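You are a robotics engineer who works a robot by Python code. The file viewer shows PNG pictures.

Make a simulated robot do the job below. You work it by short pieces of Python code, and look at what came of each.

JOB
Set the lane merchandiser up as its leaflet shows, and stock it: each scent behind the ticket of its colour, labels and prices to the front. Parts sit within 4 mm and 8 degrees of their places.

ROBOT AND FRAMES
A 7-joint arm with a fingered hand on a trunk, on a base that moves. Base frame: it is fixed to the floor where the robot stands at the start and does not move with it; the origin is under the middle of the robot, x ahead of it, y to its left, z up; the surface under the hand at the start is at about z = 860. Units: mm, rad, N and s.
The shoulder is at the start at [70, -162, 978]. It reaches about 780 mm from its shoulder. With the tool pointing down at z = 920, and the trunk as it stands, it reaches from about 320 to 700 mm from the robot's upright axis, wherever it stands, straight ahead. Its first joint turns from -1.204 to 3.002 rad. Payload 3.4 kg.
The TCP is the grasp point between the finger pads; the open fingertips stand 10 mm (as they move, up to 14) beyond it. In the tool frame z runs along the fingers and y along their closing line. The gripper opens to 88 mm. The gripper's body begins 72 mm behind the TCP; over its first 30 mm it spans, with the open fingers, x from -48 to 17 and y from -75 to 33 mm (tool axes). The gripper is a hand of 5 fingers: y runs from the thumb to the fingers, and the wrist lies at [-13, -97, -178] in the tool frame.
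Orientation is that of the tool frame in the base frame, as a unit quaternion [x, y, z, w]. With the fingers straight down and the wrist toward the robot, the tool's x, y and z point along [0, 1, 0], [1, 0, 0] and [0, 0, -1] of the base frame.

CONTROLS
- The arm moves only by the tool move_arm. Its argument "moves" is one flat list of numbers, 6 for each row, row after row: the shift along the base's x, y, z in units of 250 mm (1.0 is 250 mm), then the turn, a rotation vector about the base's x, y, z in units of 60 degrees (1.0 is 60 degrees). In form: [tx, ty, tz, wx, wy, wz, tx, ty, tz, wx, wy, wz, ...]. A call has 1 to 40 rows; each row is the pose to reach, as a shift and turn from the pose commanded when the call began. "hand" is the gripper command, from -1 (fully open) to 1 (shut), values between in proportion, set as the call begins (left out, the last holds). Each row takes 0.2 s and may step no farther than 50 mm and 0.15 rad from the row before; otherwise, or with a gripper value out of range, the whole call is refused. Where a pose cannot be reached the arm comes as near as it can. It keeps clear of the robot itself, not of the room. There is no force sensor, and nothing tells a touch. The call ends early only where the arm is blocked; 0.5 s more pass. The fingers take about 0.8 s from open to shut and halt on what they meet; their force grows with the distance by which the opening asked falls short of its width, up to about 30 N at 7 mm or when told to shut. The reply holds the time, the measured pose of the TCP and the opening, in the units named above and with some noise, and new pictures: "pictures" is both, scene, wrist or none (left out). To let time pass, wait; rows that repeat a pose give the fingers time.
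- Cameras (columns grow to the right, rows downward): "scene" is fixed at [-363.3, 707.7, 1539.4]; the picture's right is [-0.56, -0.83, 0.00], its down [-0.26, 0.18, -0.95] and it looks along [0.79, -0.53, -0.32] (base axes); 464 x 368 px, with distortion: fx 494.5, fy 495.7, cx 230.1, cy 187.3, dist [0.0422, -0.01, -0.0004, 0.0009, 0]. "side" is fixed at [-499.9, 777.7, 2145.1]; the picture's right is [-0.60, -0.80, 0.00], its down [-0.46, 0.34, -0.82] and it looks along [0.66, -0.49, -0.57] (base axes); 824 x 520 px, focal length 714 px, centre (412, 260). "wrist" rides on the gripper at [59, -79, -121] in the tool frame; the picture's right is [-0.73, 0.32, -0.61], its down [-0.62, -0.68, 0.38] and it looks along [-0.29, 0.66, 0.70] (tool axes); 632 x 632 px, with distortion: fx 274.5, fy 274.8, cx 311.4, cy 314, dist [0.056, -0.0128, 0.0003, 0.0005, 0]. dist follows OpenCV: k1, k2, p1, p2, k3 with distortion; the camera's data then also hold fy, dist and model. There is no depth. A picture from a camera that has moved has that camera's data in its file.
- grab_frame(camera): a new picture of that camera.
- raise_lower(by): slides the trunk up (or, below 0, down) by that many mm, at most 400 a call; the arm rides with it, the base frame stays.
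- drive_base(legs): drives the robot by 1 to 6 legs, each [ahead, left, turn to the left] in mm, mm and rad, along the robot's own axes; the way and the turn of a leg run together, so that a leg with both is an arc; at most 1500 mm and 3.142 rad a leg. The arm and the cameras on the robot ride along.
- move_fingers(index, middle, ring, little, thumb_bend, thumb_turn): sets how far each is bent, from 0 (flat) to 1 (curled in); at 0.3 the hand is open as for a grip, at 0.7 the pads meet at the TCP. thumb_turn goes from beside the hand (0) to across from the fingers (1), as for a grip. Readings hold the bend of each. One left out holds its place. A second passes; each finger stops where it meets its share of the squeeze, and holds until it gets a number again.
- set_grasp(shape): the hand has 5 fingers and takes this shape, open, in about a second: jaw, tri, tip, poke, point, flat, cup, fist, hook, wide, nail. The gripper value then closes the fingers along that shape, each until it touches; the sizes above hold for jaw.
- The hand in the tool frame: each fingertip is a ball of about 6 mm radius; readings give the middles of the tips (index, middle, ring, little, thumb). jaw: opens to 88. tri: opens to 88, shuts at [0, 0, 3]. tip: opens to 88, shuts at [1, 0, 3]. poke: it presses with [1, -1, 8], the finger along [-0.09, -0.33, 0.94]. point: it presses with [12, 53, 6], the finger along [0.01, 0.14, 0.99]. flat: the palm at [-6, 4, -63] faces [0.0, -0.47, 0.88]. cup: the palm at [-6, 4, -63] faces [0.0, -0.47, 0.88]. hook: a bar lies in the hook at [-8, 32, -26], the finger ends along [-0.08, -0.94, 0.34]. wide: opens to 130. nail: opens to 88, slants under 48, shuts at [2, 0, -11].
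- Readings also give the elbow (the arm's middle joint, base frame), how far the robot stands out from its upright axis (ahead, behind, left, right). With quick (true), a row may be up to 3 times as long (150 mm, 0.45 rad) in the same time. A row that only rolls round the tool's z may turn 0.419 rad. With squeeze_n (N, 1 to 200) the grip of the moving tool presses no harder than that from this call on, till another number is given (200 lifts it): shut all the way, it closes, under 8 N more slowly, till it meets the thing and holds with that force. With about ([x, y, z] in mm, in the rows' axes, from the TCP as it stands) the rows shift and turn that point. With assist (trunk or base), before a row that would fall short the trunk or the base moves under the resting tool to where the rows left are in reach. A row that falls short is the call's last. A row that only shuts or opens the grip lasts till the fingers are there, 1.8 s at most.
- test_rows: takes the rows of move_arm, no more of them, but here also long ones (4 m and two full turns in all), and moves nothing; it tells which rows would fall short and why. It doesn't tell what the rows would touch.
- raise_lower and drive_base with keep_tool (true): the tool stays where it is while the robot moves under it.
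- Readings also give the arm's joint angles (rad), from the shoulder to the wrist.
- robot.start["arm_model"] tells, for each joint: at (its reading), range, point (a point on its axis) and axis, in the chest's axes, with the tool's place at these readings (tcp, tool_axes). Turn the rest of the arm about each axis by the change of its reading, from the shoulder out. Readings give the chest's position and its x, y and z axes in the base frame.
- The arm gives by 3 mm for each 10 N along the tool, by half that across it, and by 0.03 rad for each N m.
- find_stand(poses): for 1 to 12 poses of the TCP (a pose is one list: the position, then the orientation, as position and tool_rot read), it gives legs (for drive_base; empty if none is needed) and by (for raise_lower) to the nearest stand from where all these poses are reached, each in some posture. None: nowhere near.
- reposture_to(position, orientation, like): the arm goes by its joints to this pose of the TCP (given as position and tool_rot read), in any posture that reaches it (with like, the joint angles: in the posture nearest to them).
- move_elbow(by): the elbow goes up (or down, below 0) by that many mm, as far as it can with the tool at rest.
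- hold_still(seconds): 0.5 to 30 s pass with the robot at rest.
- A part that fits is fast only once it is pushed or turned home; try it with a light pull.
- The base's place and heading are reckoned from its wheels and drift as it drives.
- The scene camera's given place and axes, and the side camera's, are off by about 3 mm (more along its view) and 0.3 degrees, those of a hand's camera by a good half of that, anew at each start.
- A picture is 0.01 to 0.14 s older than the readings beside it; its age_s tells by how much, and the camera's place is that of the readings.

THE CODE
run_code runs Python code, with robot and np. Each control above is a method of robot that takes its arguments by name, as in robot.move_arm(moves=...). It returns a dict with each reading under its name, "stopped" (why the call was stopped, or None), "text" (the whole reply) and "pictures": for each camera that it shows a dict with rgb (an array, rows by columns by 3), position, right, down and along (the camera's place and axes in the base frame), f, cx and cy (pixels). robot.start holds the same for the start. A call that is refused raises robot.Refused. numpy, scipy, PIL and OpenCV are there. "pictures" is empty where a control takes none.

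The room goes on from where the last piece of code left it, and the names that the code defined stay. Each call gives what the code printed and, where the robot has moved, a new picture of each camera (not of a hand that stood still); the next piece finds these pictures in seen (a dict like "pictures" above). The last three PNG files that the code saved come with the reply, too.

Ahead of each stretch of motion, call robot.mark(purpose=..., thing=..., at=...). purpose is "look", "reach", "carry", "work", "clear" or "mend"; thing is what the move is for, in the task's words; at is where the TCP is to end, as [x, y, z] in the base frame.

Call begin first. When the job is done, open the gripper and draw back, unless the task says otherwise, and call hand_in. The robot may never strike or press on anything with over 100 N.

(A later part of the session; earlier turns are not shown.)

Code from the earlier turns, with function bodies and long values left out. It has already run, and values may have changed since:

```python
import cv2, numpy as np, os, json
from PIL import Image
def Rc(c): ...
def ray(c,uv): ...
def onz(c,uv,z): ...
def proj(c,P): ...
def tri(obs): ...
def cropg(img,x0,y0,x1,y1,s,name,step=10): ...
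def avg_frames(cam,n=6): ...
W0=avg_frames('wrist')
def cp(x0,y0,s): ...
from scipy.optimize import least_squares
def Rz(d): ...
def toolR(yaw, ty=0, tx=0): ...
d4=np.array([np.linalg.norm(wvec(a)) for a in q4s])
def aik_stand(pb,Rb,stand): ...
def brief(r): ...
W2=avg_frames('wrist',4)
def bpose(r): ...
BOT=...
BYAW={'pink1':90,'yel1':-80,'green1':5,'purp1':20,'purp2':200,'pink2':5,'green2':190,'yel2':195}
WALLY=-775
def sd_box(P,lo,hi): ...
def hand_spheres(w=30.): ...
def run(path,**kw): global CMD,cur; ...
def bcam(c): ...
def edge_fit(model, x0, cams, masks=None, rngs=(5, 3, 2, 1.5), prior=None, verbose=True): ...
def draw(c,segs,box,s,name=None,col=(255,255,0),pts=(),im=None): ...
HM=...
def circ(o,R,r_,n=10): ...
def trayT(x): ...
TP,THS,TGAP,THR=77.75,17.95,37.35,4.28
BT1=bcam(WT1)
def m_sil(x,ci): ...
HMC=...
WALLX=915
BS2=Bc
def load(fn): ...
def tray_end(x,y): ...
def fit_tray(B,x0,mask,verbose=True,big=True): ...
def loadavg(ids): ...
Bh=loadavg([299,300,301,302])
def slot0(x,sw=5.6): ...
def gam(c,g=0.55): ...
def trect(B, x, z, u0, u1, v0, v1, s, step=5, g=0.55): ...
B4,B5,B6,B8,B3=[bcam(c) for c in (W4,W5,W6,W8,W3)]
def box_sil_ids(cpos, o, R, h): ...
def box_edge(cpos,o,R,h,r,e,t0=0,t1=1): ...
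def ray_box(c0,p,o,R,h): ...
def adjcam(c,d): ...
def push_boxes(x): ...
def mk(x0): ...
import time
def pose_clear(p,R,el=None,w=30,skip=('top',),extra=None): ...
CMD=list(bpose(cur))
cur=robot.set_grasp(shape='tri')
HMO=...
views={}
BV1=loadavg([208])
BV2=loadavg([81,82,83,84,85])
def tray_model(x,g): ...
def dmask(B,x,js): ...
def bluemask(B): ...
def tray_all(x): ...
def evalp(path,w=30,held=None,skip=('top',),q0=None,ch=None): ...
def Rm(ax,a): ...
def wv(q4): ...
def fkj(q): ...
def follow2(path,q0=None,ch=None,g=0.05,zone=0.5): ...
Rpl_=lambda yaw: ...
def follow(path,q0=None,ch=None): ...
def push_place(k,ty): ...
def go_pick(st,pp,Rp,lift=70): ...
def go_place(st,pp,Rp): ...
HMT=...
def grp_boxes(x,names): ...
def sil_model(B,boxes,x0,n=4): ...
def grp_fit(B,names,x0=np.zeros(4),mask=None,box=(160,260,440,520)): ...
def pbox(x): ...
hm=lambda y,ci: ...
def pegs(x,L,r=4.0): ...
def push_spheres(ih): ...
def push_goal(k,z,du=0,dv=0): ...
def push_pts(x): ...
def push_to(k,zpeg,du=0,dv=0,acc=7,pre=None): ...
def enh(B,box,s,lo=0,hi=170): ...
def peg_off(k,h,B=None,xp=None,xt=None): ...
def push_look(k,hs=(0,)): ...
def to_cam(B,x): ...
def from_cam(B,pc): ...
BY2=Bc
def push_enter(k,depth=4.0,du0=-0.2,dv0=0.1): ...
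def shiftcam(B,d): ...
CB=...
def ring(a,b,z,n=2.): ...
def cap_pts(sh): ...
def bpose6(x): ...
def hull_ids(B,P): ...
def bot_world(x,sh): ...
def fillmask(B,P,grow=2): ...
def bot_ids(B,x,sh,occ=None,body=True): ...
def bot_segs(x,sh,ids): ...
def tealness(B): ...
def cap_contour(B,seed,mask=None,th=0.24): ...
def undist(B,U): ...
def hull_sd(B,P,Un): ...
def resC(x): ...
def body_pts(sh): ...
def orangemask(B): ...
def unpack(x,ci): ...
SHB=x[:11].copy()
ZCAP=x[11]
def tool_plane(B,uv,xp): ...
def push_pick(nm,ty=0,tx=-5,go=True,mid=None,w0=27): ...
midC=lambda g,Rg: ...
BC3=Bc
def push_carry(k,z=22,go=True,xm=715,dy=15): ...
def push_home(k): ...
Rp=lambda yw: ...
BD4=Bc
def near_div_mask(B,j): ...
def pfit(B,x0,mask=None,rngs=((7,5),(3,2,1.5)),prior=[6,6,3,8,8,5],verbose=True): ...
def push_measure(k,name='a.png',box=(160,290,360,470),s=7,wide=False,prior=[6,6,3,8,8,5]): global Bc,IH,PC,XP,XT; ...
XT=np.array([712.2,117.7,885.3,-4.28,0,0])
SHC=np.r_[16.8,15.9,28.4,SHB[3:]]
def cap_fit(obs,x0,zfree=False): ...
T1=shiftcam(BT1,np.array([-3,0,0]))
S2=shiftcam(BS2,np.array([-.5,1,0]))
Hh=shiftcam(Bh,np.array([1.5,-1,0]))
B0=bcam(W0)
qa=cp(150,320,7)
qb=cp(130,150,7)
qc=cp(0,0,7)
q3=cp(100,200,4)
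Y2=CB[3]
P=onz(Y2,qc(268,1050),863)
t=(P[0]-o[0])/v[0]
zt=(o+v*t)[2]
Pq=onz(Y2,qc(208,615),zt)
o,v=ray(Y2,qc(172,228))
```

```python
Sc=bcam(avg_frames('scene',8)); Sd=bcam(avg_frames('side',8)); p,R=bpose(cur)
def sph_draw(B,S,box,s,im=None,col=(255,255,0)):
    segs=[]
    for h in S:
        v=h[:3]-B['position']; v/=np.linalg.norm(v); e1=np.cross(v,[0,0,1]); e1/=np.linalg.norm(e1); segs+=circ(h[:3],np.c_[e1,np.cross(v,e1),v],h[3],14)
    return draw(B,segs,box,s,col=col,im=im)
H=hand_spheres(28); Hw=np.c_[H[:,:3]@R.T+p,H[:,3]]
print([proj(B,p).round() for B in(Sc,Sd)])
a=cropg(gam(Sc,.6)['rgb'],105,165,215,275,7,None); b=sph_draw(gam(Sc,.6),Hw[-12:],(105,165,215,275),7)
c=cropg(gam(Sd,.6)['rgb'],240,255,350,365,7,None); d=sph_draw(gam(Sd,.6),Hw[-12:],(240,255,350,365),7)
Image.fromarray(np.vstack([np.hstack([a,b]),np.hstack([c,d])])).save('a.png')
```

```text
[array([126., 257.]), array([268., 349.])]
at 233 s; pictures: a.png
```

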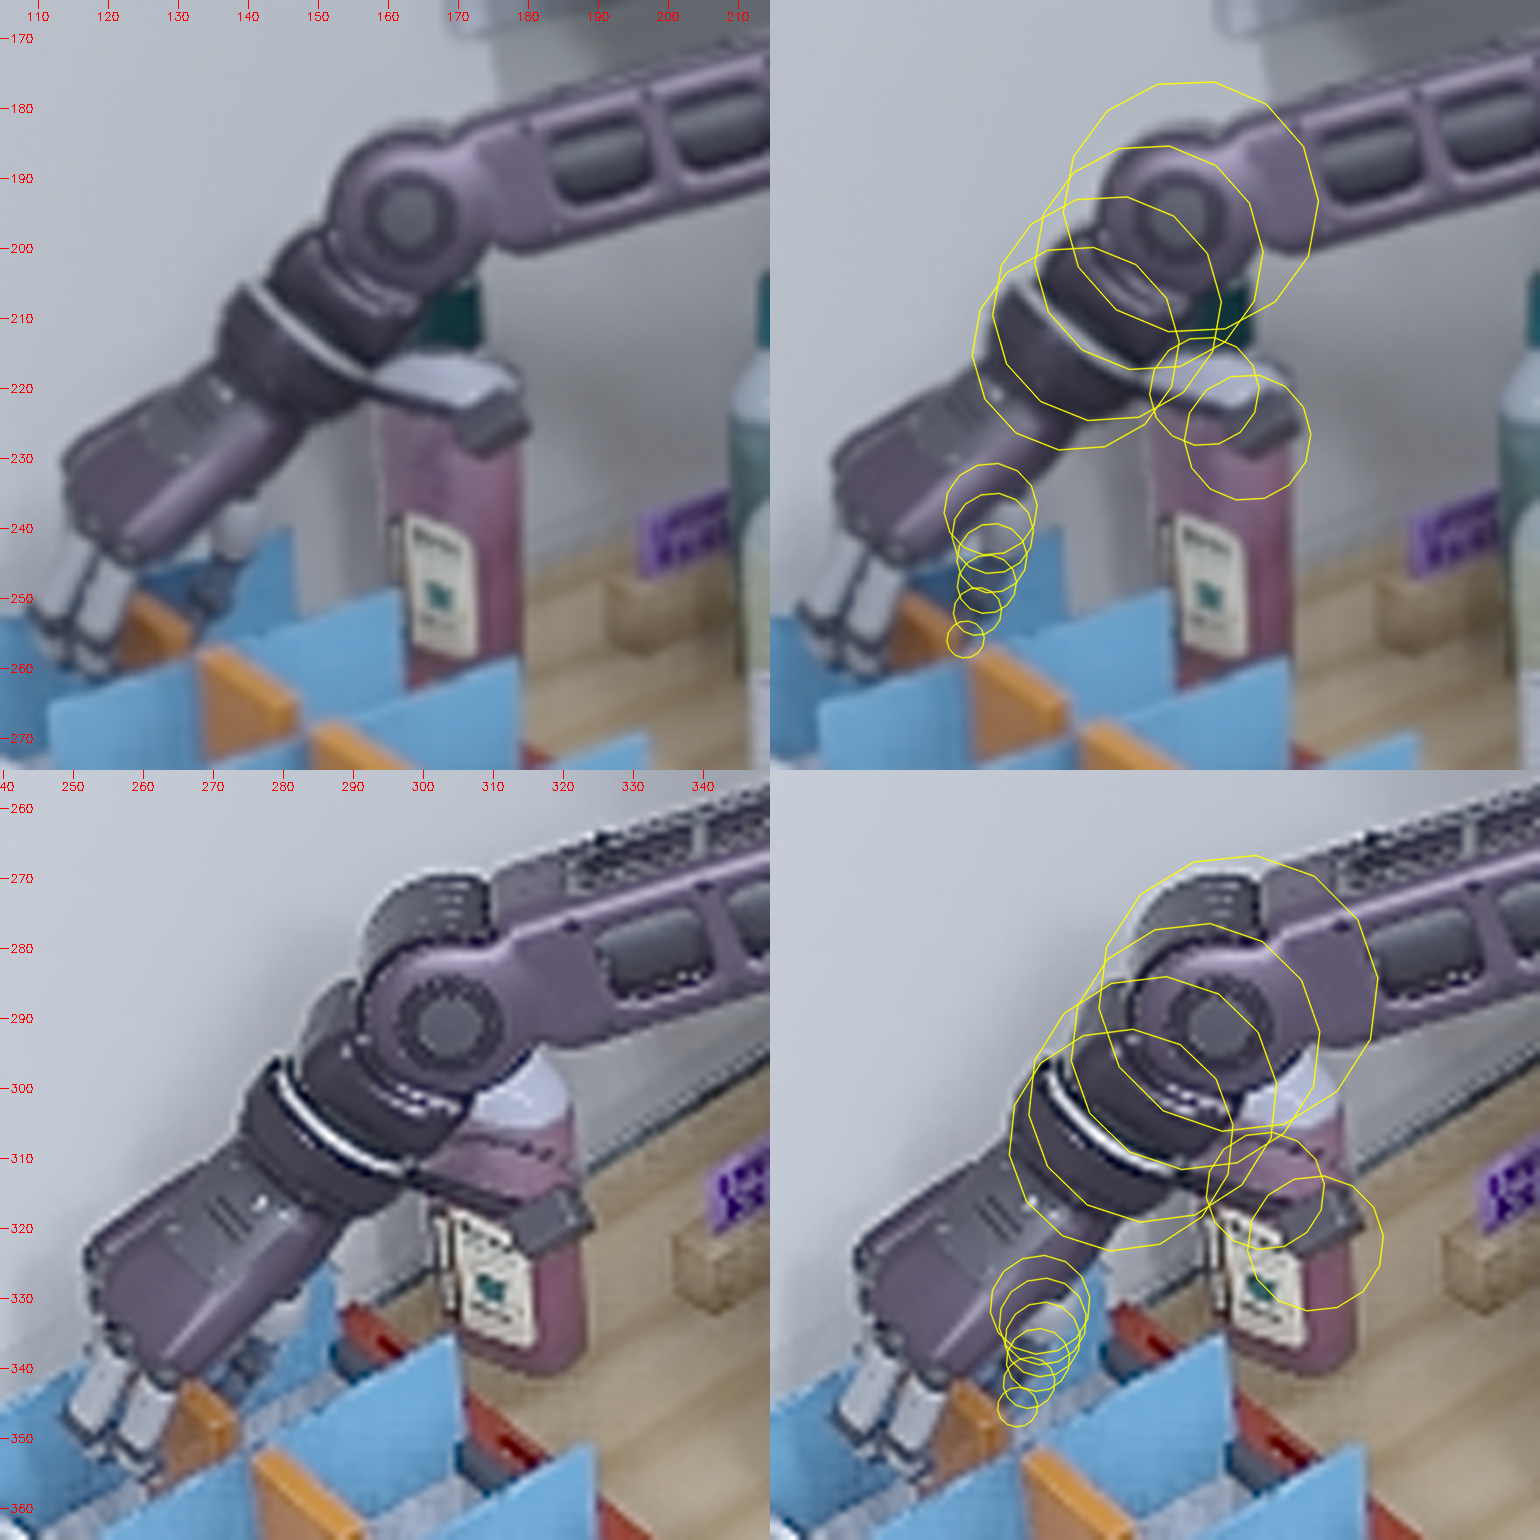

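```python
hand_old=hand_spheres
def hand_spheres(w=30.):
    S=[]; yt=6+w/2; f=w/88
    def chain(P,r,n=3):
        for a,b,ra,rb in zip(P[:-1],P[1:],r[:-1],r[1:]):
            for t in np.arange(n)/n: S.append(list(np.array(a)*(1-t)+np.array(b)*t)+[ra*(1-t)+rb*t])
        S.append(list(P[-1])+[r[-1]])
    yp=26+24*f
    chain([(7,yt,3),(9,yt*.6+yp*.4+3,-11),(10.5,yp,-30),(9,25,-66)],[6.3,7,8,10.5]); chain([(-7,yt,3),(-7,yt*.6+yp*.4+4,-11),(-7,yp+1,-30),(-7,25,-66)],[6.3,7,8,10.5])
    chain([(-21,-6,-46),(-22,-9,-28),(-22,12,-28),(-23,25,-66)],[6.3,7,8,10.5],2); chain([(-31,-7,-51),(-33,-9,-34),(-35,11,-35),(-38,23,-66)],[6.3,7,7.5,10],2)
    for xk in(9,-7,-23,-38):
        for t in np.linspace(0.2,1,4): S.append([xk*0.72-4,24-65*t,-68-42*t,14+4*t])
    for t in np.linspace(0,1,6): S.append([0,(1-t)*(-7-w/2)+t*-22-8*np.sin(np.pi*t)*(1-f),3-68*t,7+10*t])
    S+=[[-13,-97,-178,41],[-13,-82,-158,34],[-13,-67,-138,37],[-13,-57,-124,33],[60,-81,-124,17],[42,-76,-130,9],[28,-72,-134,9]]
    return np.array(S)
def sd_bottle(P,xy,yaw,z0=863):
    Q=(P-[xy[0],xy[1],z0])@Rz(yaw); k=np.clip((Q[:,2]-122)/34,0,1)**2
    dr=np.hypot(Q[:,0],np.maximum(np.abs(Q[:,1])-14.5*(1-k),0))-(19-4*k); dz=Q[:,2]-154
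    d1=np.hypot(np.maximum(dr,0),np.maximum(dz,0))+np.minimum(np.maximum(dr,dz),0)
    dr=np.hypot(Q[:,0],Q[:,1])-17; dz=Q[:,2]-183
    return np.minimum(d1,np.hypot(np.maximum(dr,0),np.maximum(dz,0))+np.minimum(np.maximum(dr,dz),0))
BZ={}
def scene_sd(P,skip=()):
    d={'wall':WALLX-P[:,0],'rwall':P[:,1]-WALLY,'ledge':sd_box(P,[785,-600,1155],[925,-110,1180]),'leaf':sd_box(P,[800,-550,1170],[925,-125,1475]),
       'brkL':sd_box(P,[830,-125,1115],[925,-110,1160]),'brkR':sd_box(P,[830,-600,1115],[925,-585,1160]),'top':sd_box(P,[505,-760,830],[925,245,863]),'bar':sd_box(P,[790,-409,860],[815,-108,893])}
    Q=(P-XT[:3])@Rz(XT[3])
    for j in range(5): d[f'div{j}']=sd_box(Q,[(j-2)*TP-2,-91,0],[(j-2)*TP+2,60,60.6])
    d['push']=np.min([sd_box(Q,[(k-1.5)*TP-28,-6,0],[(k-1.5)*TP+28,6,70]) for k in range(4)],0)
    d['rail']=sd_box(Q,[-166,-107,-22],[166,-84,13])
    for k,xy in BOT.items():
        if k not in skip: d[k]=sd_bottle(P,xy,BYAW[k],BZ.get(k,863))
    return {k:v for k,v in d.items() if k not in skip}
def hclear(p,R,w,skip=()):
    H=hand_spheres(w); return {k:(v-H[:,3]).min() for k,v in scene_sd(H[:,:3]@R.T+p,skip).items()}
TK={'purp':-147.5,'green':-221.7,'pink':-295.5,'yel':-369.3}; TLANE={'pink':0,'purp':1,'yel':2,'green':3}; TX=802.3
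f,o,Rt=trayT(XT); BN=list(BOT)
for t,y in TK.items():
    res={}
    for ty in range(-50,45,5):
        for s in(-15,-8,0,8,15):
            dl=hclear(f((TLANE[t]-1.5)*TP-s,-99,31),toolR(85.7,ty,-3),18,('top','rail'))
            for tx in(-20,-10,0,10):
                dp_=hclear(np.array([TX,y+s,911]),toolR(0,ty,tx),18,('top','bar'))
                d={k:min(dl[k],dp_[k]) for k in dl if k in dp_}
                if min(v+(6 if k[:3]=='div' else 0) for k,v in d.items() if k not in BN)<9: continue
                blk=tuple(k for k in BN if d[k]<8); c=min(v+(6 if k[:3]=='div' else 0) for k,v in d.items() if k not in blk)
                if c>res.get(blk,(-1,))[0]: res[blk]=(round(c),ty,tx,s)
    print(t); [print('   ',k,v) for k,v in sorted(res.items(),key=lambda kv:len(kv[0])) if not any(set(k2)<set(k) and res[k2][0]>=v[0] for k2 in res)]
```

```text
purp
    ('yel1',) (11, -35, 10, -15)
    ('yel1', 'green1') (16, -20, 10, -8)
green
    ('pink1', 'green1', 'purp1') (15, -15, -20, 0)
    ('pink1', 'green1', 'purp2') (12, -20, 10, 0)
    ('pink1', 'green1', 'purp1', 'purp2') (16, -20, 10, -8)
pink
    ('purp1', 'purp2') (15, -25, -10, -8)
    ('yel1', 'purp1', 'purp2') (16, -15, -20, 0)
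yel
    ('yel1',) (12, -30, -10, -8)
    ('green2',) (12, 5, -20, 15)
    ('yel1', 'green2') (16, -15, -20, 0)
    ('yel1', 'purp1', 'pink2') (16, -20, 10, -8)
at 233 s; pictures: none, as the robot has not moved
```

```python
SHB=np.array([17.0,16.1,28.4,33,18.5,2.3,66,182,31.5,17.8,3.2]); ZCAP=1045.3
def showbots(B,ks,box,s,name):
    return draw(gam(B,.75),[s_ for k in ks for s_ in bot_segs(np.r_[BOT[k],ZCAP,BYAW[k]],SHB,bot_ids(B,np.r_[BOT[k],ZCAP,BYAW[k]],SHB))],box,s,name)
showbots(T1,['pink1','green1','purp1','purp2'],(0,190,310,450),4.5,'a.png'); showbots(S2,['yel1','green1','purp1'],(200,400,500,632),4.5,'b.png'); showbots(B3,['pink1','green1','purp1','purp2'],(110,300,300,445),7,'c.png');
```

```text
at 233 s; pictures: a.png, b.png, c.png
```

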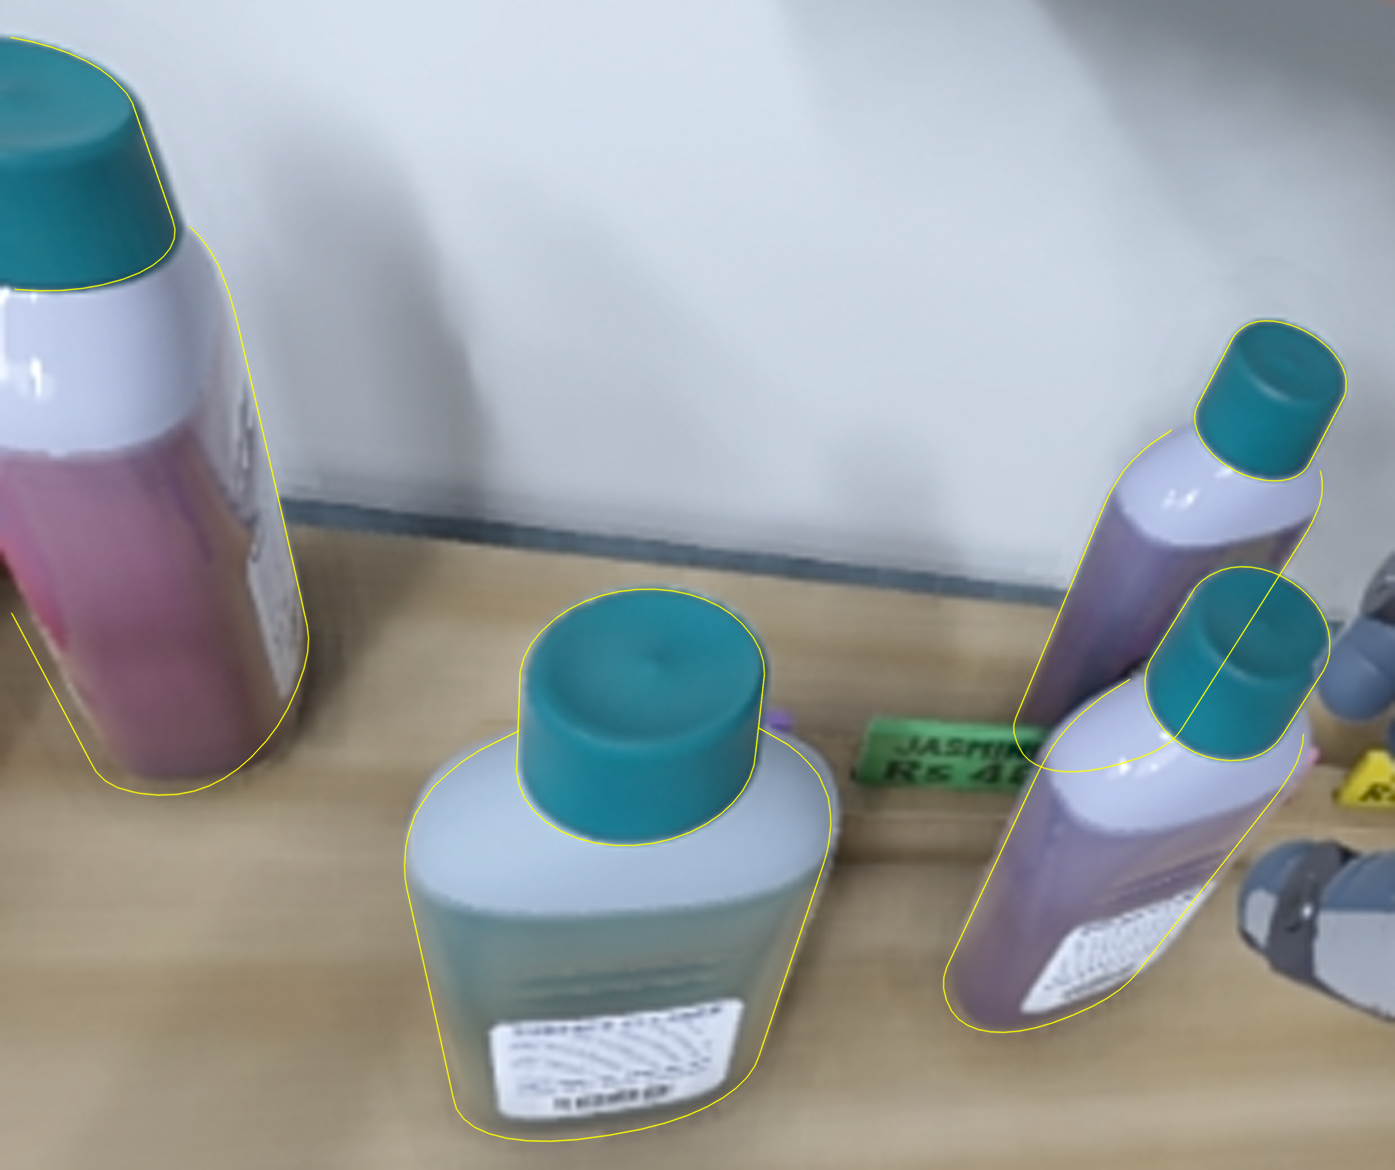

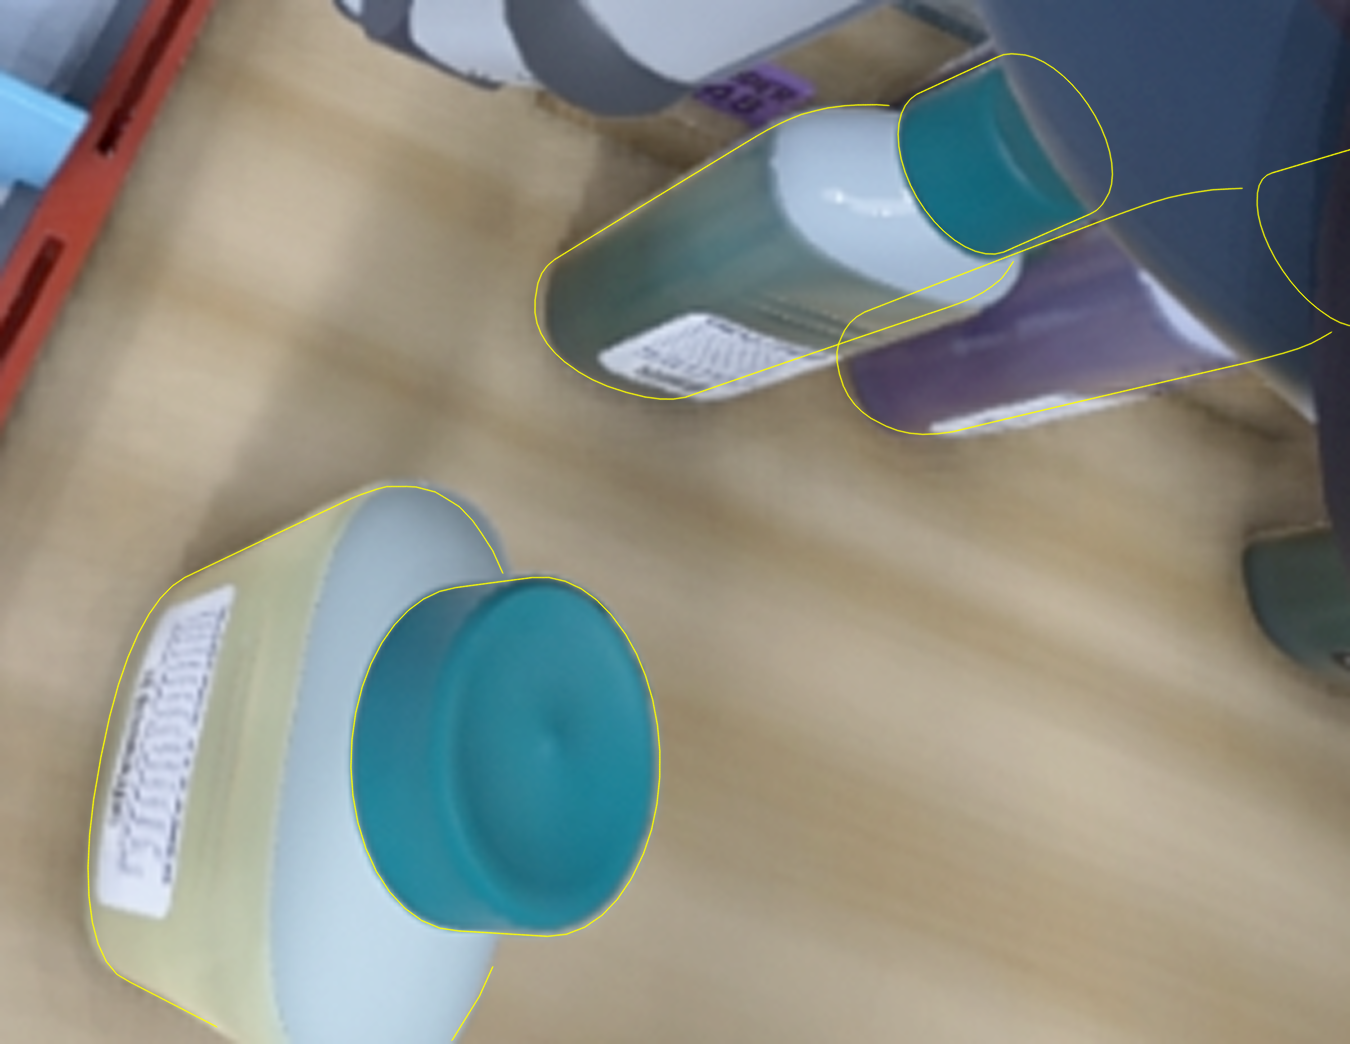

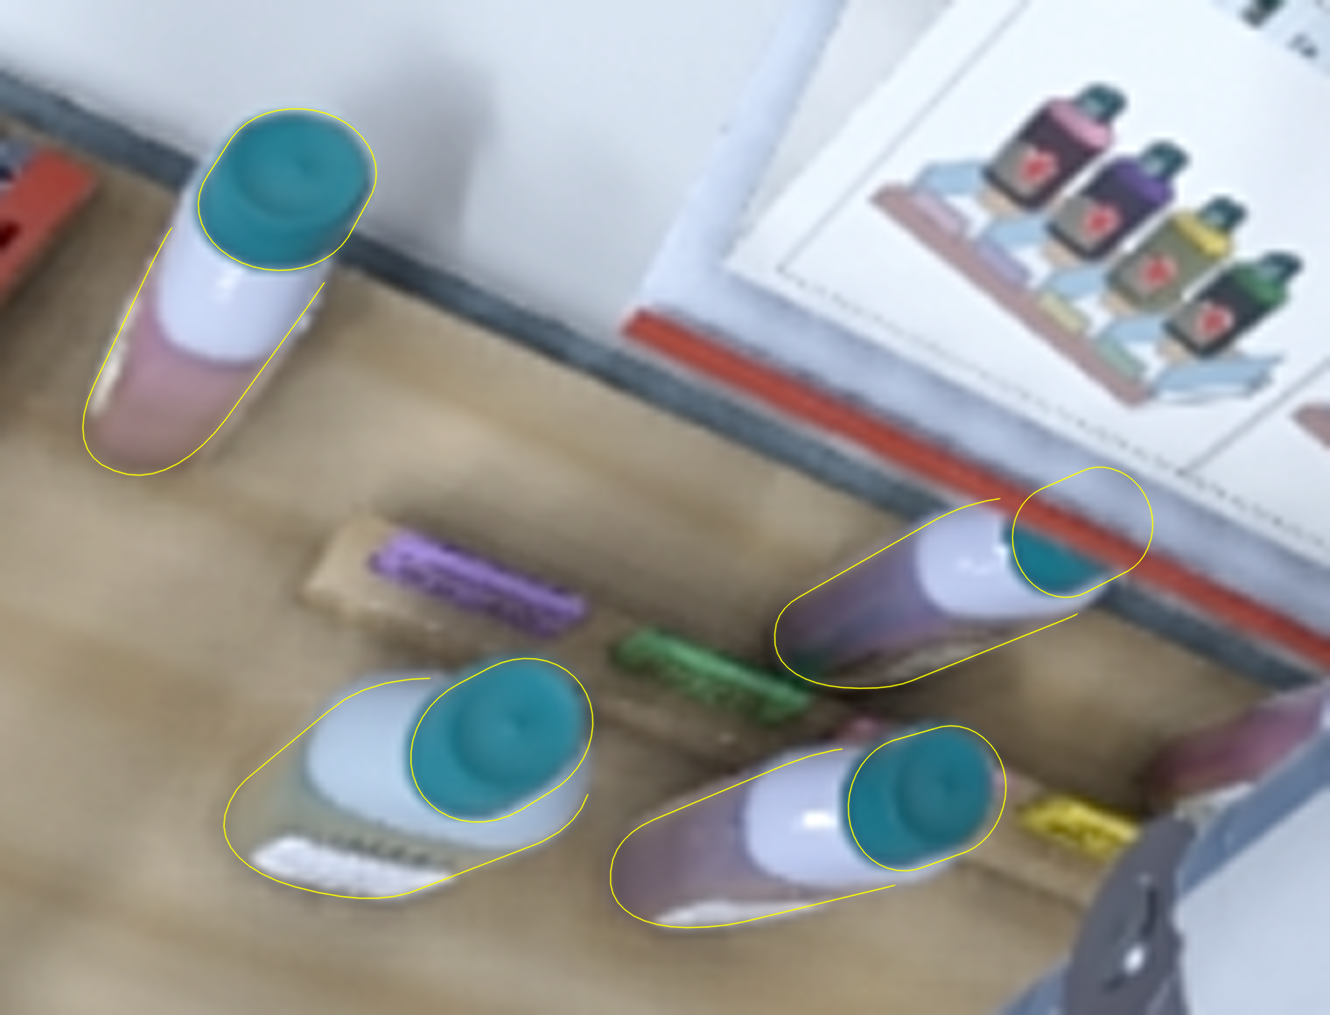

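```python
def prof(sh,z):
    rb,rt,hc,a,b,n,zs,H,ab,bb,ex=sh[:11]; t=np.clip((z+zs)/(zs-hc-1.5),0,1); k=1-t**ex; return 13+(a-13)*k,13+(b-13)*k,2+(n-2)*k
def body_pts(sh):
    rb,rt,hc,a,b,n,zs,H,ab,bb,ex=sh[:11]; L=[ring(ab-5,bb-5,-H,n),ring(ab-1.5,bb-1.5,-H+1.5,n),ring(ab,bb,-H+5,n)]
    for t in np.linspace(0,1,9):
        z=-zs+(zs-hc-1.5)*t; a_,b_,n_=prof(sh,z); L.append(ring(a_,b_,z,n_))
    return np.vstack(L)
def bot_world(x,sh):
    p,R=bpose6(x); a_,b_,n_=prof(sh,-sh[11]); return cap_pts(sh)@R.T+p,body_pts(sh)@R.T+p,ring(a_,b_,-sh[11],n_)@R.T+p
def bot_ids(B,x,sh,occ=None,body=True,line=True):
    C,Bd,Lq=bot_world(x,sh); out=[]; mc=fillmask(B,C,2); h,w=mc.shape; parts=[(0,C,hull_ids(B,C))]
    if body: parts.append((1,Bd,hull_ids(B,Bd)))
    if body and line:
        I=[]; up=bpose6(x)[1][:,2]
        for i in range(len(Lq)):
            j=(i+1)%len(Lq); n=np.cross(Lq[j]-Lq[i],up); v=B['position']-Lq[i]; v-=up*(v@up)
            if n@v/np.linalg.norm(n)/np.linalg.norm(v)>0.3: I.append((i,j))
        parts.append((2,Lq,I))
    for part,P,I in parts:
        for i,j in I:
            n=max(1,int(np.linalg.norm(P[i]-P[j])/12))
            for t in range(n):
                u=proj(B,P[i]+(P[j]-P[i])*(t+.5)/n)
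                if not(3<u[0]<w-4 and 3<u[1]<h-4): continue
                if part>=1 and mc[int(u[1]),int(u[0])]: continue
                if occ is not None and occ[int(u[1]),int(u[0])]: continue
                out.append((part,i,j,t/n,(t+1)/n))
    return out
names=list(BOT); Y4=shiftcam(BD4,np.zeros(3)); C3=shiftcam(BC3,np.zeros(3))
VW=[(T1,['pink1','green1','purp1','purp2'],HM),(S2,['yel1','green1'],HM),(B0,['pink1','green1','purp1','purp2','green2'],HMO),(Hh,['pink1'],HMC),(CB[0],['green2','pink2'],HMT),(CB[3],['pink2','yel2'],HMT),(Y4,['yel2'],HMT),(C3,['pink2','green2'],HMT),(shiftcam(BV2,np.array([-3,-1.3,0])),['pink1'],HMC)]
sh=np.r_[17,16.1,28.4,33.5,18.5,2.3,64,181,30.5,17,3.0,53]
x=np.r_[sh,ZCAP,np.concatenate([[*BOT[k],BYAW[k]] for k in names]),np.zeros(3*len(VW))]; x[13+3*names.index('green1')+2]=3; N0=13+24
def unpack(x,ci): 
    d=x[N0+3*ci:N0+3+3*ci]; return {k:np.r_[x[13+3*j]+d[0],x[14+3*j]+d[1],x[12]+d[2],x[15+3*j]] for j,k in enumerate(names)}
OM=[m|orangemask(B) for B,_,m in VW]; t0=time.time()
for it,rg in enumerate([(5,),(3.5,),(2.5,),(1.8,)]):
    IDS={}
    for ci,(B,ks,m) in enumerate(VW):
        P=unpack(x,ci); order=sorted(names,key=lambda k:np.linalg.norm(P[k][:2]-B['position'][:2])); occ=OM[ci].copy(); IDS[ci]=[]
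        for k in order:
            if (Rc(B)@(P[k][:3]-[0,0,90]-B['position']))[2]<40: continue
            if k in ks: IDS[ci].append((k,bot_ids(B,P[k],x[:12],occ)))
            g=bot_world(P[k],x[:12]); occ=occ|fillmask(B,g[0],3)|fillmask(B,g[1],3)
    mod=lambda x,ci:[s_ for k,ids in IDS[ci] for s_ in bot_segs(unpack(x,ci)[k],x[:12],ids)]
    x=edge_fit(mod,x,[v[0] for v in VW],OM,rngs=rg,prior=[.5,.5,1,1,1,.2,3,3,1,1,.5,3,2]+[3,3,10]*8+[.4]*(3*len(VW)),verbose=False); print(round(time.time()-t0),x[:13].round(2))
XBA=x.copy(); print({k:x[13+3*j:16+3*j].round(1).tolist() for j,k in enumerate(names)}); print(x[N0:].reshape(-1,3).round(1).tolist())
draw(gam(T1,.75),mod(x,0),(0,190,310,450),4.5,'a.png'); draw(gam(CB[0],.75),mod(x,4),(20,40,380,380),3.5,'b.png');
```

```text
33 [  17.11   16.06   28.23   33.15   17.84    2.86   62.25  178.55   30.02   16.22    2.81   51.33 1045.28]
72 [  17.1    16.07   28.34   33.2    17.79    2.91   61.51  178.21   30.13   16.6     2.72   51.21 1045.11]
107 [  17.09   16.05   28.32   33.24   17.84    2.9    60.97  177.82   30.18   17.11    2.65   51.17 1045.08]
134 [  17.09   16.04   28.24   33.35   17.93    2.87   60.22  177.25   30.31   17.63    2.53   51.12 1045.04]
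{'pink1': [836.0, -46.0, 101.6], 'yel1': [620.0, -52.4, -84.5], 'green1': [735.3, -149.4, 3.7], 'purp1': [757.1, -255.4, 19.3], 'purp2': [843.0, -274.7, 205.4], 'pink2': [836.0, -431.3, -13.9], 'green2': [736.9, -408.5, 180.9], 'yel2': [851.2, -569.0, 188.0]}
[[1.2, -1.3, 0.4], [-0.3, -0.5, -0.1], [4.4, -1.4, -0.9], [2.5, -1.8, 0.2], [-0.5, 0.3, -0.3], [-0.5, -0.1, -0.4], [-0.6, 0.3, 0.5], [0.7, 0.5, 1.0], [0.1, 2.8, -0.7]]
at 233 s; pictures: a.png, b.png
```

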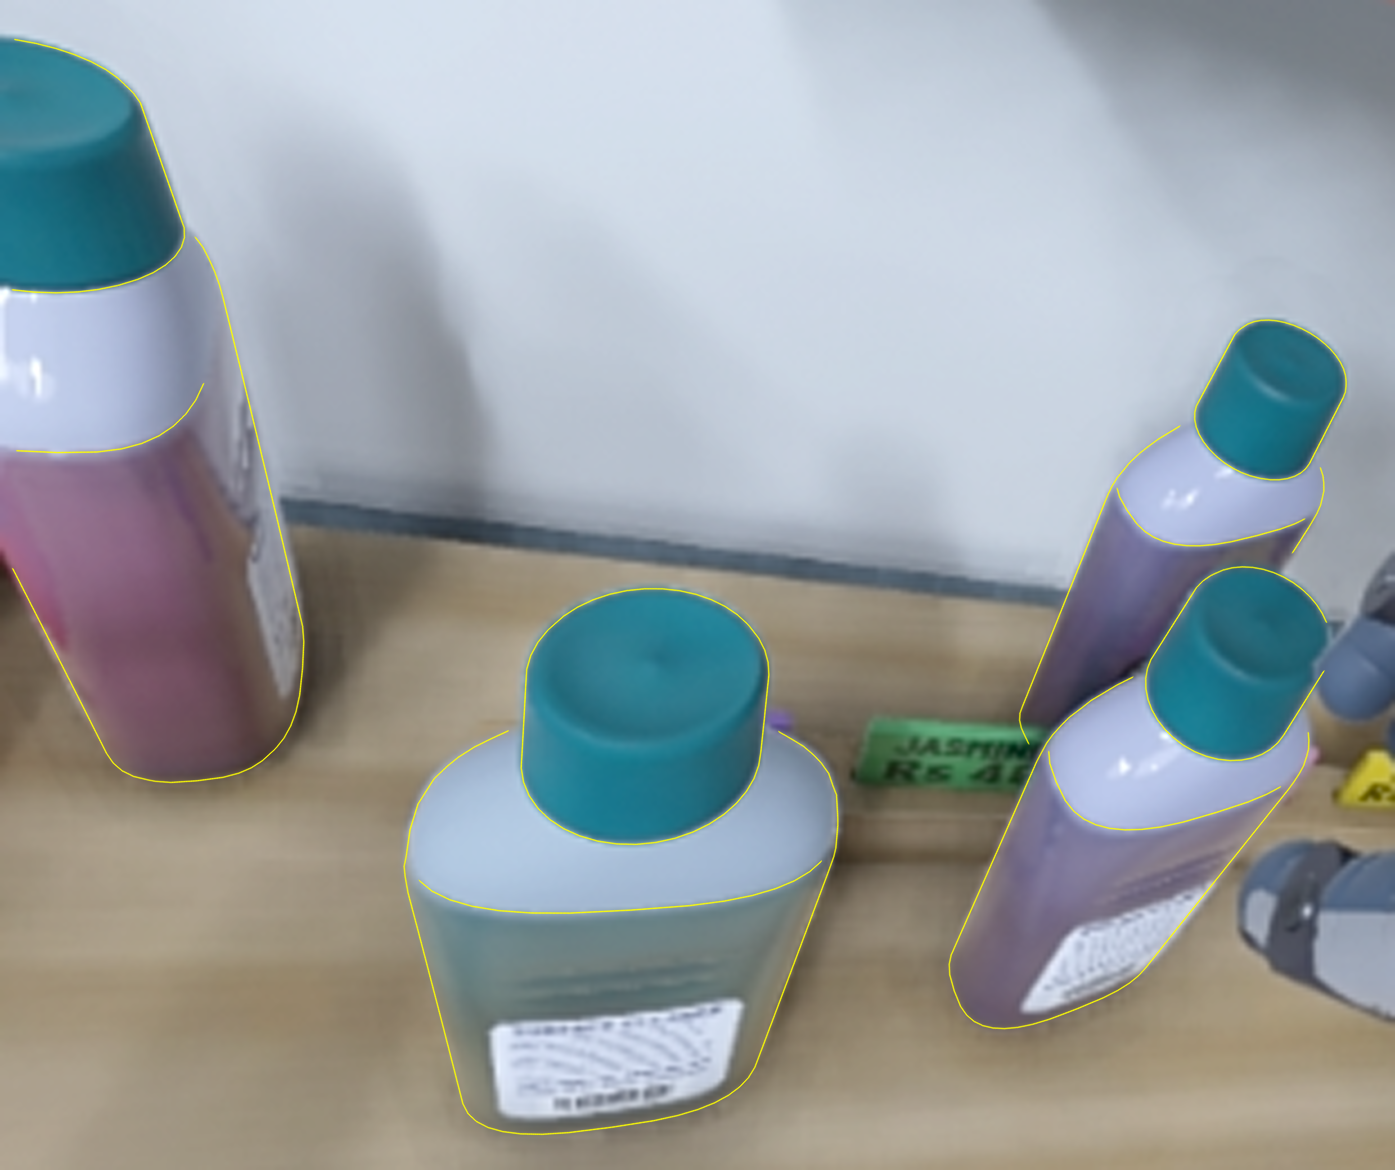

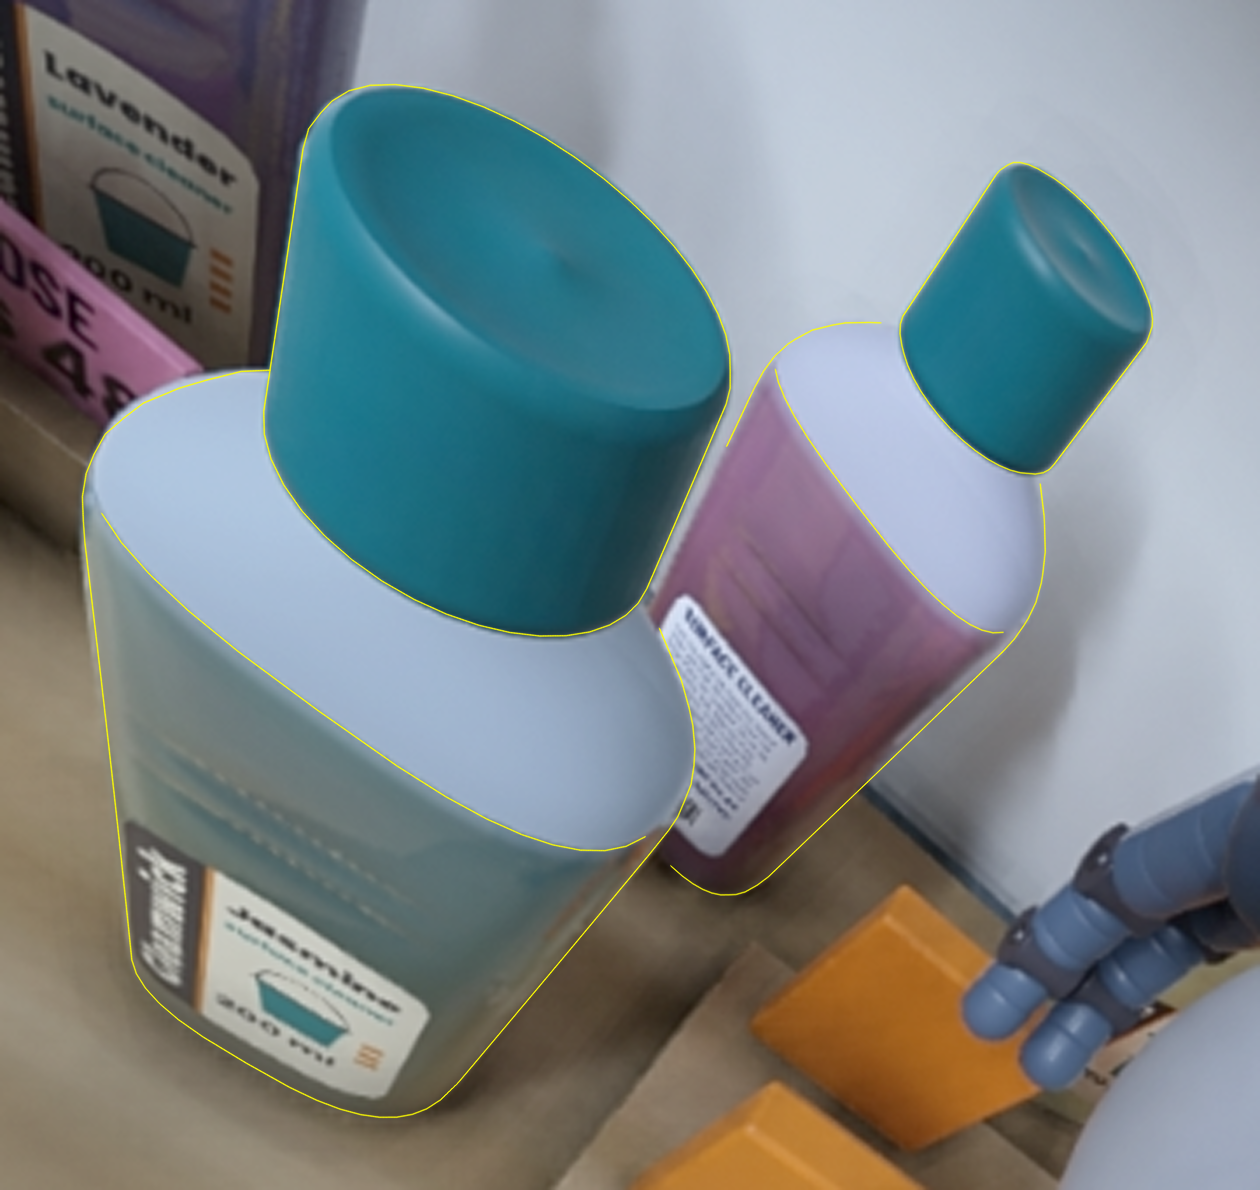

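```python
SHB=XBA[:12].copy(); ZCAP=1045.0; SHC=SHB
for j,k in enumerate(names): BOT[k]=XBA[13+3*j:15+3*j].round(1).tolist(); BYAW[k]=round(float(XBA[15+3*j]),1)
def sd_bottle(P,xy,yaw,z0=865):
    Q=(P-[xy[0],xy[1],z0])@Rz(yaw); k=np.clip((Q[:,2]-120)/31,0,1)**2.5; a=(30.5+2.9*np.clip(Q[:,2]/120,0,1))*(1-k)+14*k; b=18*(1-k)+14*k; r=np.minimum(15.5,b)
    dx=np.abs(Q[:,0])-(b-r); dy=np.abs(Q[:,1])-(a-r); dr=np.hypot(np.maximum(dx,0),np.maximum(dy,0))+np.minimum(np.maximum(dx,dy),0)-r; dz=Q[:,2]-152
    d1=np.hypot(np.maximum(dr,0),np.maximum(dz,0))+np.minimum(np.maximum(dr,dz),0)
    dr=np.hypot(Q[:,0],Q[:,1])-17; dz=Q[:,2]-180
    return np.minimum(d1,np.hypot(np.maximum(dr,0),np.maximum(dz,0))+np.minimum(np.maximum(dr,dz),0))
gone=('pink1','yel1','green1','purp1')
for t in TK:
    y=TK[t]; res=[]
    for ty in range(-30,25,5):
        for s in(-19,-14,-8,0,8,14,19):
            dl=hclear(f((TLANE[t]-1.5)*TP-s,-99,31),toolR(85.7,ty,-3),16,('top','rail')+gone); cl=min(v+(5 if k[:3]=='div' else 0) for k,v in dl.items())
            for tx in(-25,-18,-10,0):
                for yw in(-15,0,15):
                    dp_=hclear(np.array([TX,y+s,912]),toolR(yw,ty,tx),16,('top','bar')+gone); k=min(dp_,key=dp_.get)
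                    res.append((round(min(cl,dp_[k],12)-0.06*abs(tx)-0.06*abs(yw)-0.03*abs(s)-0.02*abs(ty),1),round(cl),round(dp_[k]),k,dict(ty=ty,tx=tx,yw=yw,s=s)))
    res.sort(key=lambda r:-r[0]); print(t); [print('  ',r) for r in res[:5]]
```

```text
purp
   (11.7, 15, 64, 'ledge', {'ty': -15, 'tx': 0, 'yw': 0, 's': 0})
   (11.7, 13, 61, 'purp2', {'ty': -5, 'tx': 0, 'yw': 0, 's': 8})
   (np.float64(11.6), 12, 59, 'purp2', {'ty': -10, 'tx': 0, 'yw': 0, 's': 0})
   (11.4, 15, 62, 'purp2', {'ty': -20, 'tx': 0, 'yw': 0, 's': -8})
   (np.float64(11.4), 12, 58, 'purp2', {'ty': -15, 'tx': 0, 'yw': 0, 's': -8})
green
   (10.2, 15, 16, 'purp2', {'ty': -15, 'tx': -25, 'yw': 0, 's': 0})
   (np.float64(9.5), 11, 13, 'purp2', {'ty': -20, 'tx': -18, 'yw': 0, 's': 0})
   (np.float64(9.4), 15, 12, 'purp2', {'ty': -15, 'tx': -18, 'yw': -15, 's': 0})
   (9.3, 15, 14, 'purp2', {'ty': -15, 'tx': -25, 'yw': -15, 's': 0})
   (np.float64(9.1), 11, 16, 'purp2', {'ty': -20, 'tx': -25, 'yw': 0, 's': 0})
pink
   (np.float64(5.0), 8, 8, 'purp2', {'ty': -25, 'tx': -25, 'yw': 15, 's': -19})
   (np.float64(4.4), 9, 8, 'purp2', {'ty': -30, 'tx': -25, 'yw': 15, 's': -19})
   (np.float64(3.6), 10, 7, 'purp2', {'ty': -20, 'tx': -25, 'yw': 15, 's': -14})
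   (np.float64(3.6), 7, 7, 'purp2', {'ty': -15, 'tx': -25, 'yw': 15, 's': -14})
   (np.float64(3.0), 13, 6, 'purp2', {'ty': -25, 'tx': -25, 'yw': 15, 's': -14})
yel
   (10.2, 15, 12, 'pink2', {'ty': -15, 'tx': -10, 'yw': -15, 's': 0})
   (np.float64(10.1), 11, 11, 'pink2', {'ty': -30, 'tx': 0, 'yw': 0, 's': -8})
   (np.float64(9.7), 14, 12, 'pink2', {'ty': -25, 'tx': -10, 'yw': -15, 's': -8})
   (np.float64(9.6), 14, 11, 'green2', {'ty': -25, 'tx': -10, 'yw': 0, 's': -8})
   (np.float64(9.5), 11, 16, 'green2', {'ty': -30, 'tx': -10, 'yw': 0, 's': -8})
at 233 s; pictures: none, as the robot has not moved
```

```python
def gpose(xy,yaw,ty=0,tx=0,ztop=None,dep=15):
    R=toolR(yaw,ty,tx); return np.r_[xy[:2],(ZCAP if ztop is None else ztop)-dep]-R@[0,0,3],R
def mB(p,R,st,zmin=1100):
    Q,m,el=aik_stand(p,R,st)
    if not len(m): return -1,None,None
    m=np.minimum(m,np.abs(Q[:,5])*1.5+0.05); m=np.minimum(m,(1.85-Q[:,1])*1.5); m=np.minimum(m,Q[:,3]-0.35)
    s_=(Q[:,2]<0)&(Q[:,5]<0)&(el[:,2]>zmin)&(Q[:,0]>0.3)
    if not s_.any(): return -1,None,None
    i=np.argmax(np.where(s_,m,-9)); return m[i],Q[i],el[i]
print(d4[0],d4[-1])
for st in[(203,-64,10,1253),(120,-40,0,1253),(120,-40,0,1330),(120,0,-10,1300),(80,0,0,1300),(150,40,-10,1300)]:
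    print('stand',st)
    for nm,xy in[('pink1',BOT['pink1']),('yel1',BOT['yel1']),('green1',BOT['green1']),('purp1',BOT['purp1']),('s190',[600,-190]),('s330',[600,-330]),('s470',[600,-470])]:
        print('  %-7s'%nm,' '.join('%5.2f'%mB(*gpose(xy,yw,-10),st)[0] for yw in(-30,-15,0,20,40,60,80,100)))
    print('  side   ',' '.join('%5.2f'%mB(*gpose(BOT['purp2'],a-90,64),st)[0] for a in(0,15,30,45,60)),'|',' '.join('%5.2f'%mB(*gpose([620,-400],a-90,64),st)[0] for a in(-15,0,15,30,45,60)))
```

```text
572.8646246616379 234.93847781456182
stand (203, -64, 10, 1253)
  pink1    0.16  0.27  0.35  0.49  0.63  0.69  0.67  0.39
  yel1     0.15  0.17  0.18  0.13  0.11  0.15  0.24  0.38
  green1   0.11  0.18  0.22  0.38  0.49  0.58  0.66  0.53
  purp1    0.14  0.18  0.32  0.50  0.62  0.66  0.54  0.37
  s190     0.01 -1.00 -1.00 -1.00 -1.00  0.04  0.17  0.31
  s330    -1.00 -1.00 -1.00  0.05  0.01  0.04  0.14  0.27
  s470    -0.00 -0.12 -0.20 -0.23 -0.19 -0.08  0.07  0.08
  side    -1.00  0.07  0.41  0.74  0.63 | -1.00 -1.00  0.05 -0.04 -0.11 -0.10
stand (120, -40, 0, 1253)
  pink1   -1.00 -1.00 -1.00  0.11 -0.03 -1.00 -1.00 -1.00
  yel1     0.17  0.24  0.27  0.39  0.50  0.59  0.72  0.63
  green1   0.24  0.31  0.40  0.54  0.67  0.70  0.55  0.26
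  purp1    0.30  0.37  0.51  0.65  0.71  0.60  0.31 -1.00
  s190     0.11  0.18  0.24  0.33  0.38  0.49  0.64  0.53
  s330     0.12  0.24  0.34  0.47  0.58  0.64  0.45  0.28
  s470     0.27  0.41  0.56  0.57  0.60  0.40  0.17 -1.00
  side     0.17  0.37  0.59  0.71  0.56 | -1.00 -1.00  0.07 -1.00 -1.00  0.42
stand (120, -40, 0, 1330)
  pink1   -1.00 -1.00 -1.00 -1.00 -1.00 -1.00 -1.00 -1.00
  yel1     0.17  0.20  0.25  0.37  0.54  0.67  0.75  0.71
  green1   0.25  0.35  0.45  0.62  0.76  0.76  0.62  0.28
  purp1    0.33  0.46  0.56  0.71  0.78  0.61  0.18 -1.00
  s190     0.11  0.18  0.24  0.41  0.47  0.57  0.72  0.62
  s330     0.18  0.29  0.43  0.54  0.65  0.77  0.61  0.37
  s470     0.37  0.54  0.67  0.70  0.69  0.51  0.25 -1.00
  side     0.46  0.65  0.72  0.58  0.18 | -1.00 -1.00  0.21  0.33  0.59  0.71
stand (120, 0, -10, 1300)
  pink1   -1.00 -1.00 -1.00 -1.00 -1.00 -1.00 -1.00 -1.00
  yel1     0.20  0.26  0.30  0.44  0.59  0.70  0.73  0.61
  green1   0.30  0.38  0.49  0.63  0.75  0.72  0.40 -1.00
  purp1    0.38  0.48  0.61  0.72  0.59  0.23 -1.00 -1.00
  s190     0.18  0.24  0.33  0.50  0.57  0.69  0.69  0.49
  s330     0.25  0.36  0.51  0.66  0.78  0.67  0.47  0.22
  s470     0.43  0.59  0.71  0.75  0.63  0.36 -1.00 -1.00
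  side     0.38  0.56  0.54  0.33 -1.00 | -1.00  0.20  0.28  0.24  0.54  0.82
stand (80, 0, 0, 1300)
  pink1   -1.00 -1.00 -1.00 -1.00 -1.00 -1.00 -1.00 -1.00
  yel1     0.18  0.24  0.30  0.44  0.62  0.72  0.73  0.59
  green1   0.30  0.40  0.52  0.67  0.74  0.61  0.21 -1.00
  purp1    0.39  0.52  0.62  0.64  0.45 -1.00 -1.00 -1.00
  s190     0.18  0.22  0.34  0.51  0.63  0.74  0.68  0.46
  s330     0.24  0.38  0.52  0.69  0.78  0.66  0.42  0.17
  s470     0.48  0.62  0.74  0.76  0.61  0.29 -1.00 -1.00
  side     0.22  0.43  0.41  0.07 -1.00 | -1.00  0.11  0.19  0.30  0.55  0.49
stand (150, 40, -10, 1300)
  pink1   -1.00 -1.00  0.17  0.28  0.13 -1.00 -1.00 -1.00
  yel1     0.19  0.21  0.28  0.41  0.50  0.59  0.72  0.63
  green1   0.29  0.36  0.49  0.63  0.74  0.72  0.50  0.15
  purp1    0.37  0.49  0.61  0.71  0.73  0.45 -1.00 -1.00
  s190     0.14  0.23  0.33  0.40  0.49  0.62  0.64  0.48
  s330     0.28  0.38  0.56  0.66  0.75  0.62  0.41  0.19
  s470     0.49  0.64  0.74  0.78  0.57  0.26 -1.00 -1.00
  side     0.45  0.68  0.71  0.50 -1.00 | -1.00  0.14  0.17  0.34  0.50  0.41
at 233 s; pictures: none, as the robot has not moved
```

```python
import inspect, time
names=['cur','CMD','toolR','make_path','evalp','clear','hclear','pose_clear','scene_sd','hand_spheres','test','run','grip','hv','fingers','nudge','drive_to','mark','mA','mB','search','bpose','brief','gpose','follow','avg_frames','bcam','cap_fit','cap_contour','bot_ids','bot_world','showbots','inhand','tool_for','x_from_ih']
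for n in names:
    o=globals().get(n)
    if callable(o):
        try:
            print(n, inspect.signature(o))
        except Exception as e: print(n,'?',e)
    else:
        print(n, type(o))
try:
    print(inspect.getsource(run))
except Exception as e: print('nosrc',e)
print(brief(cur))
print(CMD)
```

```text
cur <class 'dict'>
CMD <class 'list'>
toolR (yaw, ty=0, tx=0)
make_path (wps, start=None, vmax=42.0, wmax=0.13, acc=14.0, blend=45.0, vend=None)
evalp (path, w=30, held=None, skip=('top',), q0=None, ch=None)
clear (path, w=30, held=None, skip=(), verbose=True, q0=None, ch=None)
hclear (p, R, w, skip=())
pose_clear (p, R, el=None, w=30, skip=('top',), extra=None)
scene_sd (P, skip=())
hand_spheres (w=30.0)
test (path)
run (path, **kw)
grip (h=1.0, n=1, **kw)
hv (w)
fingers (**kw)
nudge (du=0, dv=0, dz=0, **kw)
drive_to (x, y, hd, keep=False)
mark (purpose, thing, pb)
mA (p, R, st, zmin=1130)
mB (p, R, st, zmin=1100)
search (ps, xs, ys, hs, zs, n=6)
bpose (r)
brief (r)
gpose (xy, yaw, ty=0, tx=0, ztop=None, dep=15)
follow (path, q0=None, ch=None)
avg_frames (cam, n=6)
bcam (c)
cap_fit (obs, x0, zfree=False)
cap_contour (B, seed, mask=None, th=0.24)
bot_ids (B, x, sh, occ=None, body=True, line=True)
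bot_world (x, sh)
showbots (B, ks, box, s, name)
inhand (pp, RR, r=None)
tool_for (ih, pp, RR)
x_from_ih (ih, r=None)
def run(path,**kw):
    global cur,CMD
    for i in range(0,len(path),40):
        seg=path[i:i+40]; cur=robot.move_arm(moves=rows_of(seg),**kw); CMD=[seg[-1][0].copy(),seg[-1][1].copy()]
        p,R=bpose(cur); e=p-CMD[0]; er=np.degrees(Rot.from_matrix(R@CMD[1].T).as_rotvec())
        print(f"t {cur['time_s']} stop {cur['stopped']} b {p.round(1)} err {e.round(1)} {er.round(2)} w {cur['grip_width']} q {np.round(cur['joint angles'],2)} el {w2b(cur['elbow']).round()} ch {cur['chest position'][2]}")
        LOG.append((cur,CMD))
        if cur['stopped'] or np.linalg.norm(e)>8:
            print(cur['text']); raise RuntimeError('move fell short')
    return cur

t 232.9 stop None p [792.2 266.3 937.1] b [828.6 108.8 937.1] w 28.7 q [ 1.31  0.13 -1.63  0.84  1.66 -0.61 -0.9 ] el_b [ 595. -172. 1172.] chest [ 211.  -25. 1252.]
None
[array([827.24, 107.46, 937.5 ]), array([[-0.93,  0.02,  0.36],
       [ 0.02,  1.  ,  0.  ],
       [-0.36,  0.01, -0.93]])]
at 233 s; pictures: none, as the robot has not moved
```

```python
Sd=bcam(avg_frames('side',4)); Sc=bcam(avg_frames('scene',4)); Wn=bcam(avg_frames('wrist',2))
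u=proj(Sd,[[700,-200,900],[509,245,863],[915,-760,1200],[915,245,1200],[509,-760,863]]); print(u)
Image.fromarray(cv2.resize(Sd['rgb'],None,fx=1.6,fy=1.6,interpolation=cv2.INTER_CUBIC)).save('a.png')
Image.fromarray(cv2.resize(Sc['rgb'],None,fx=2.8,fy=2.8,interpolation=cv2.INTER_CUBIC)).save('b.png')
Image.fromarray(Wn['rgb']).save('c.png')
print(cur['text'])
```

```text
[[390.69 323.76]
 [314.26 470.61]
 [463.58 133.14]
 [182.57 274.14]
 [562.52 272.75]]
time_s: 232.9
position: [792.2, 266.3, 937.1]
tool_rot: [-0.084, 0.979, 0.02, 0.184]
grip_width: 28.7
shape: tri
bend: [0.58, 0.58, 0.96, 0.98, 0.56, 1.0]
fingertips: [[7.1, 18.8, 3.1], [-7.3, 20.0, 2.7], [-20.5, -6.1, -48.3], [-30.5, -7.0, -53.5], [-0.3, -20.4, 1.9]]
joint angles: [1.314, 0.131, -1.634, 0.845, 1.663, -0.613, -0.899]
elbow: [617.1, -54.1, 1172.3]
joints allow a turn about the tool's z of: [0.0, -0.349]
trunk travel left (down, up): [-738.0, 202.0]
robot x, y, heading: [211.6, -24.2, 0.371]
stands out: [682.0, 261.0, 261.0, 261.0]
chest position: [211.4, -25.4, 1251.9]
chest axes: [[0.9322, 0.362, -0.0013], [-0.362, 0.9322, 0.0009], [0.0015, -0.0003, 1.0]]
at 233 s; pictures: a.png, b.png, c.png
```

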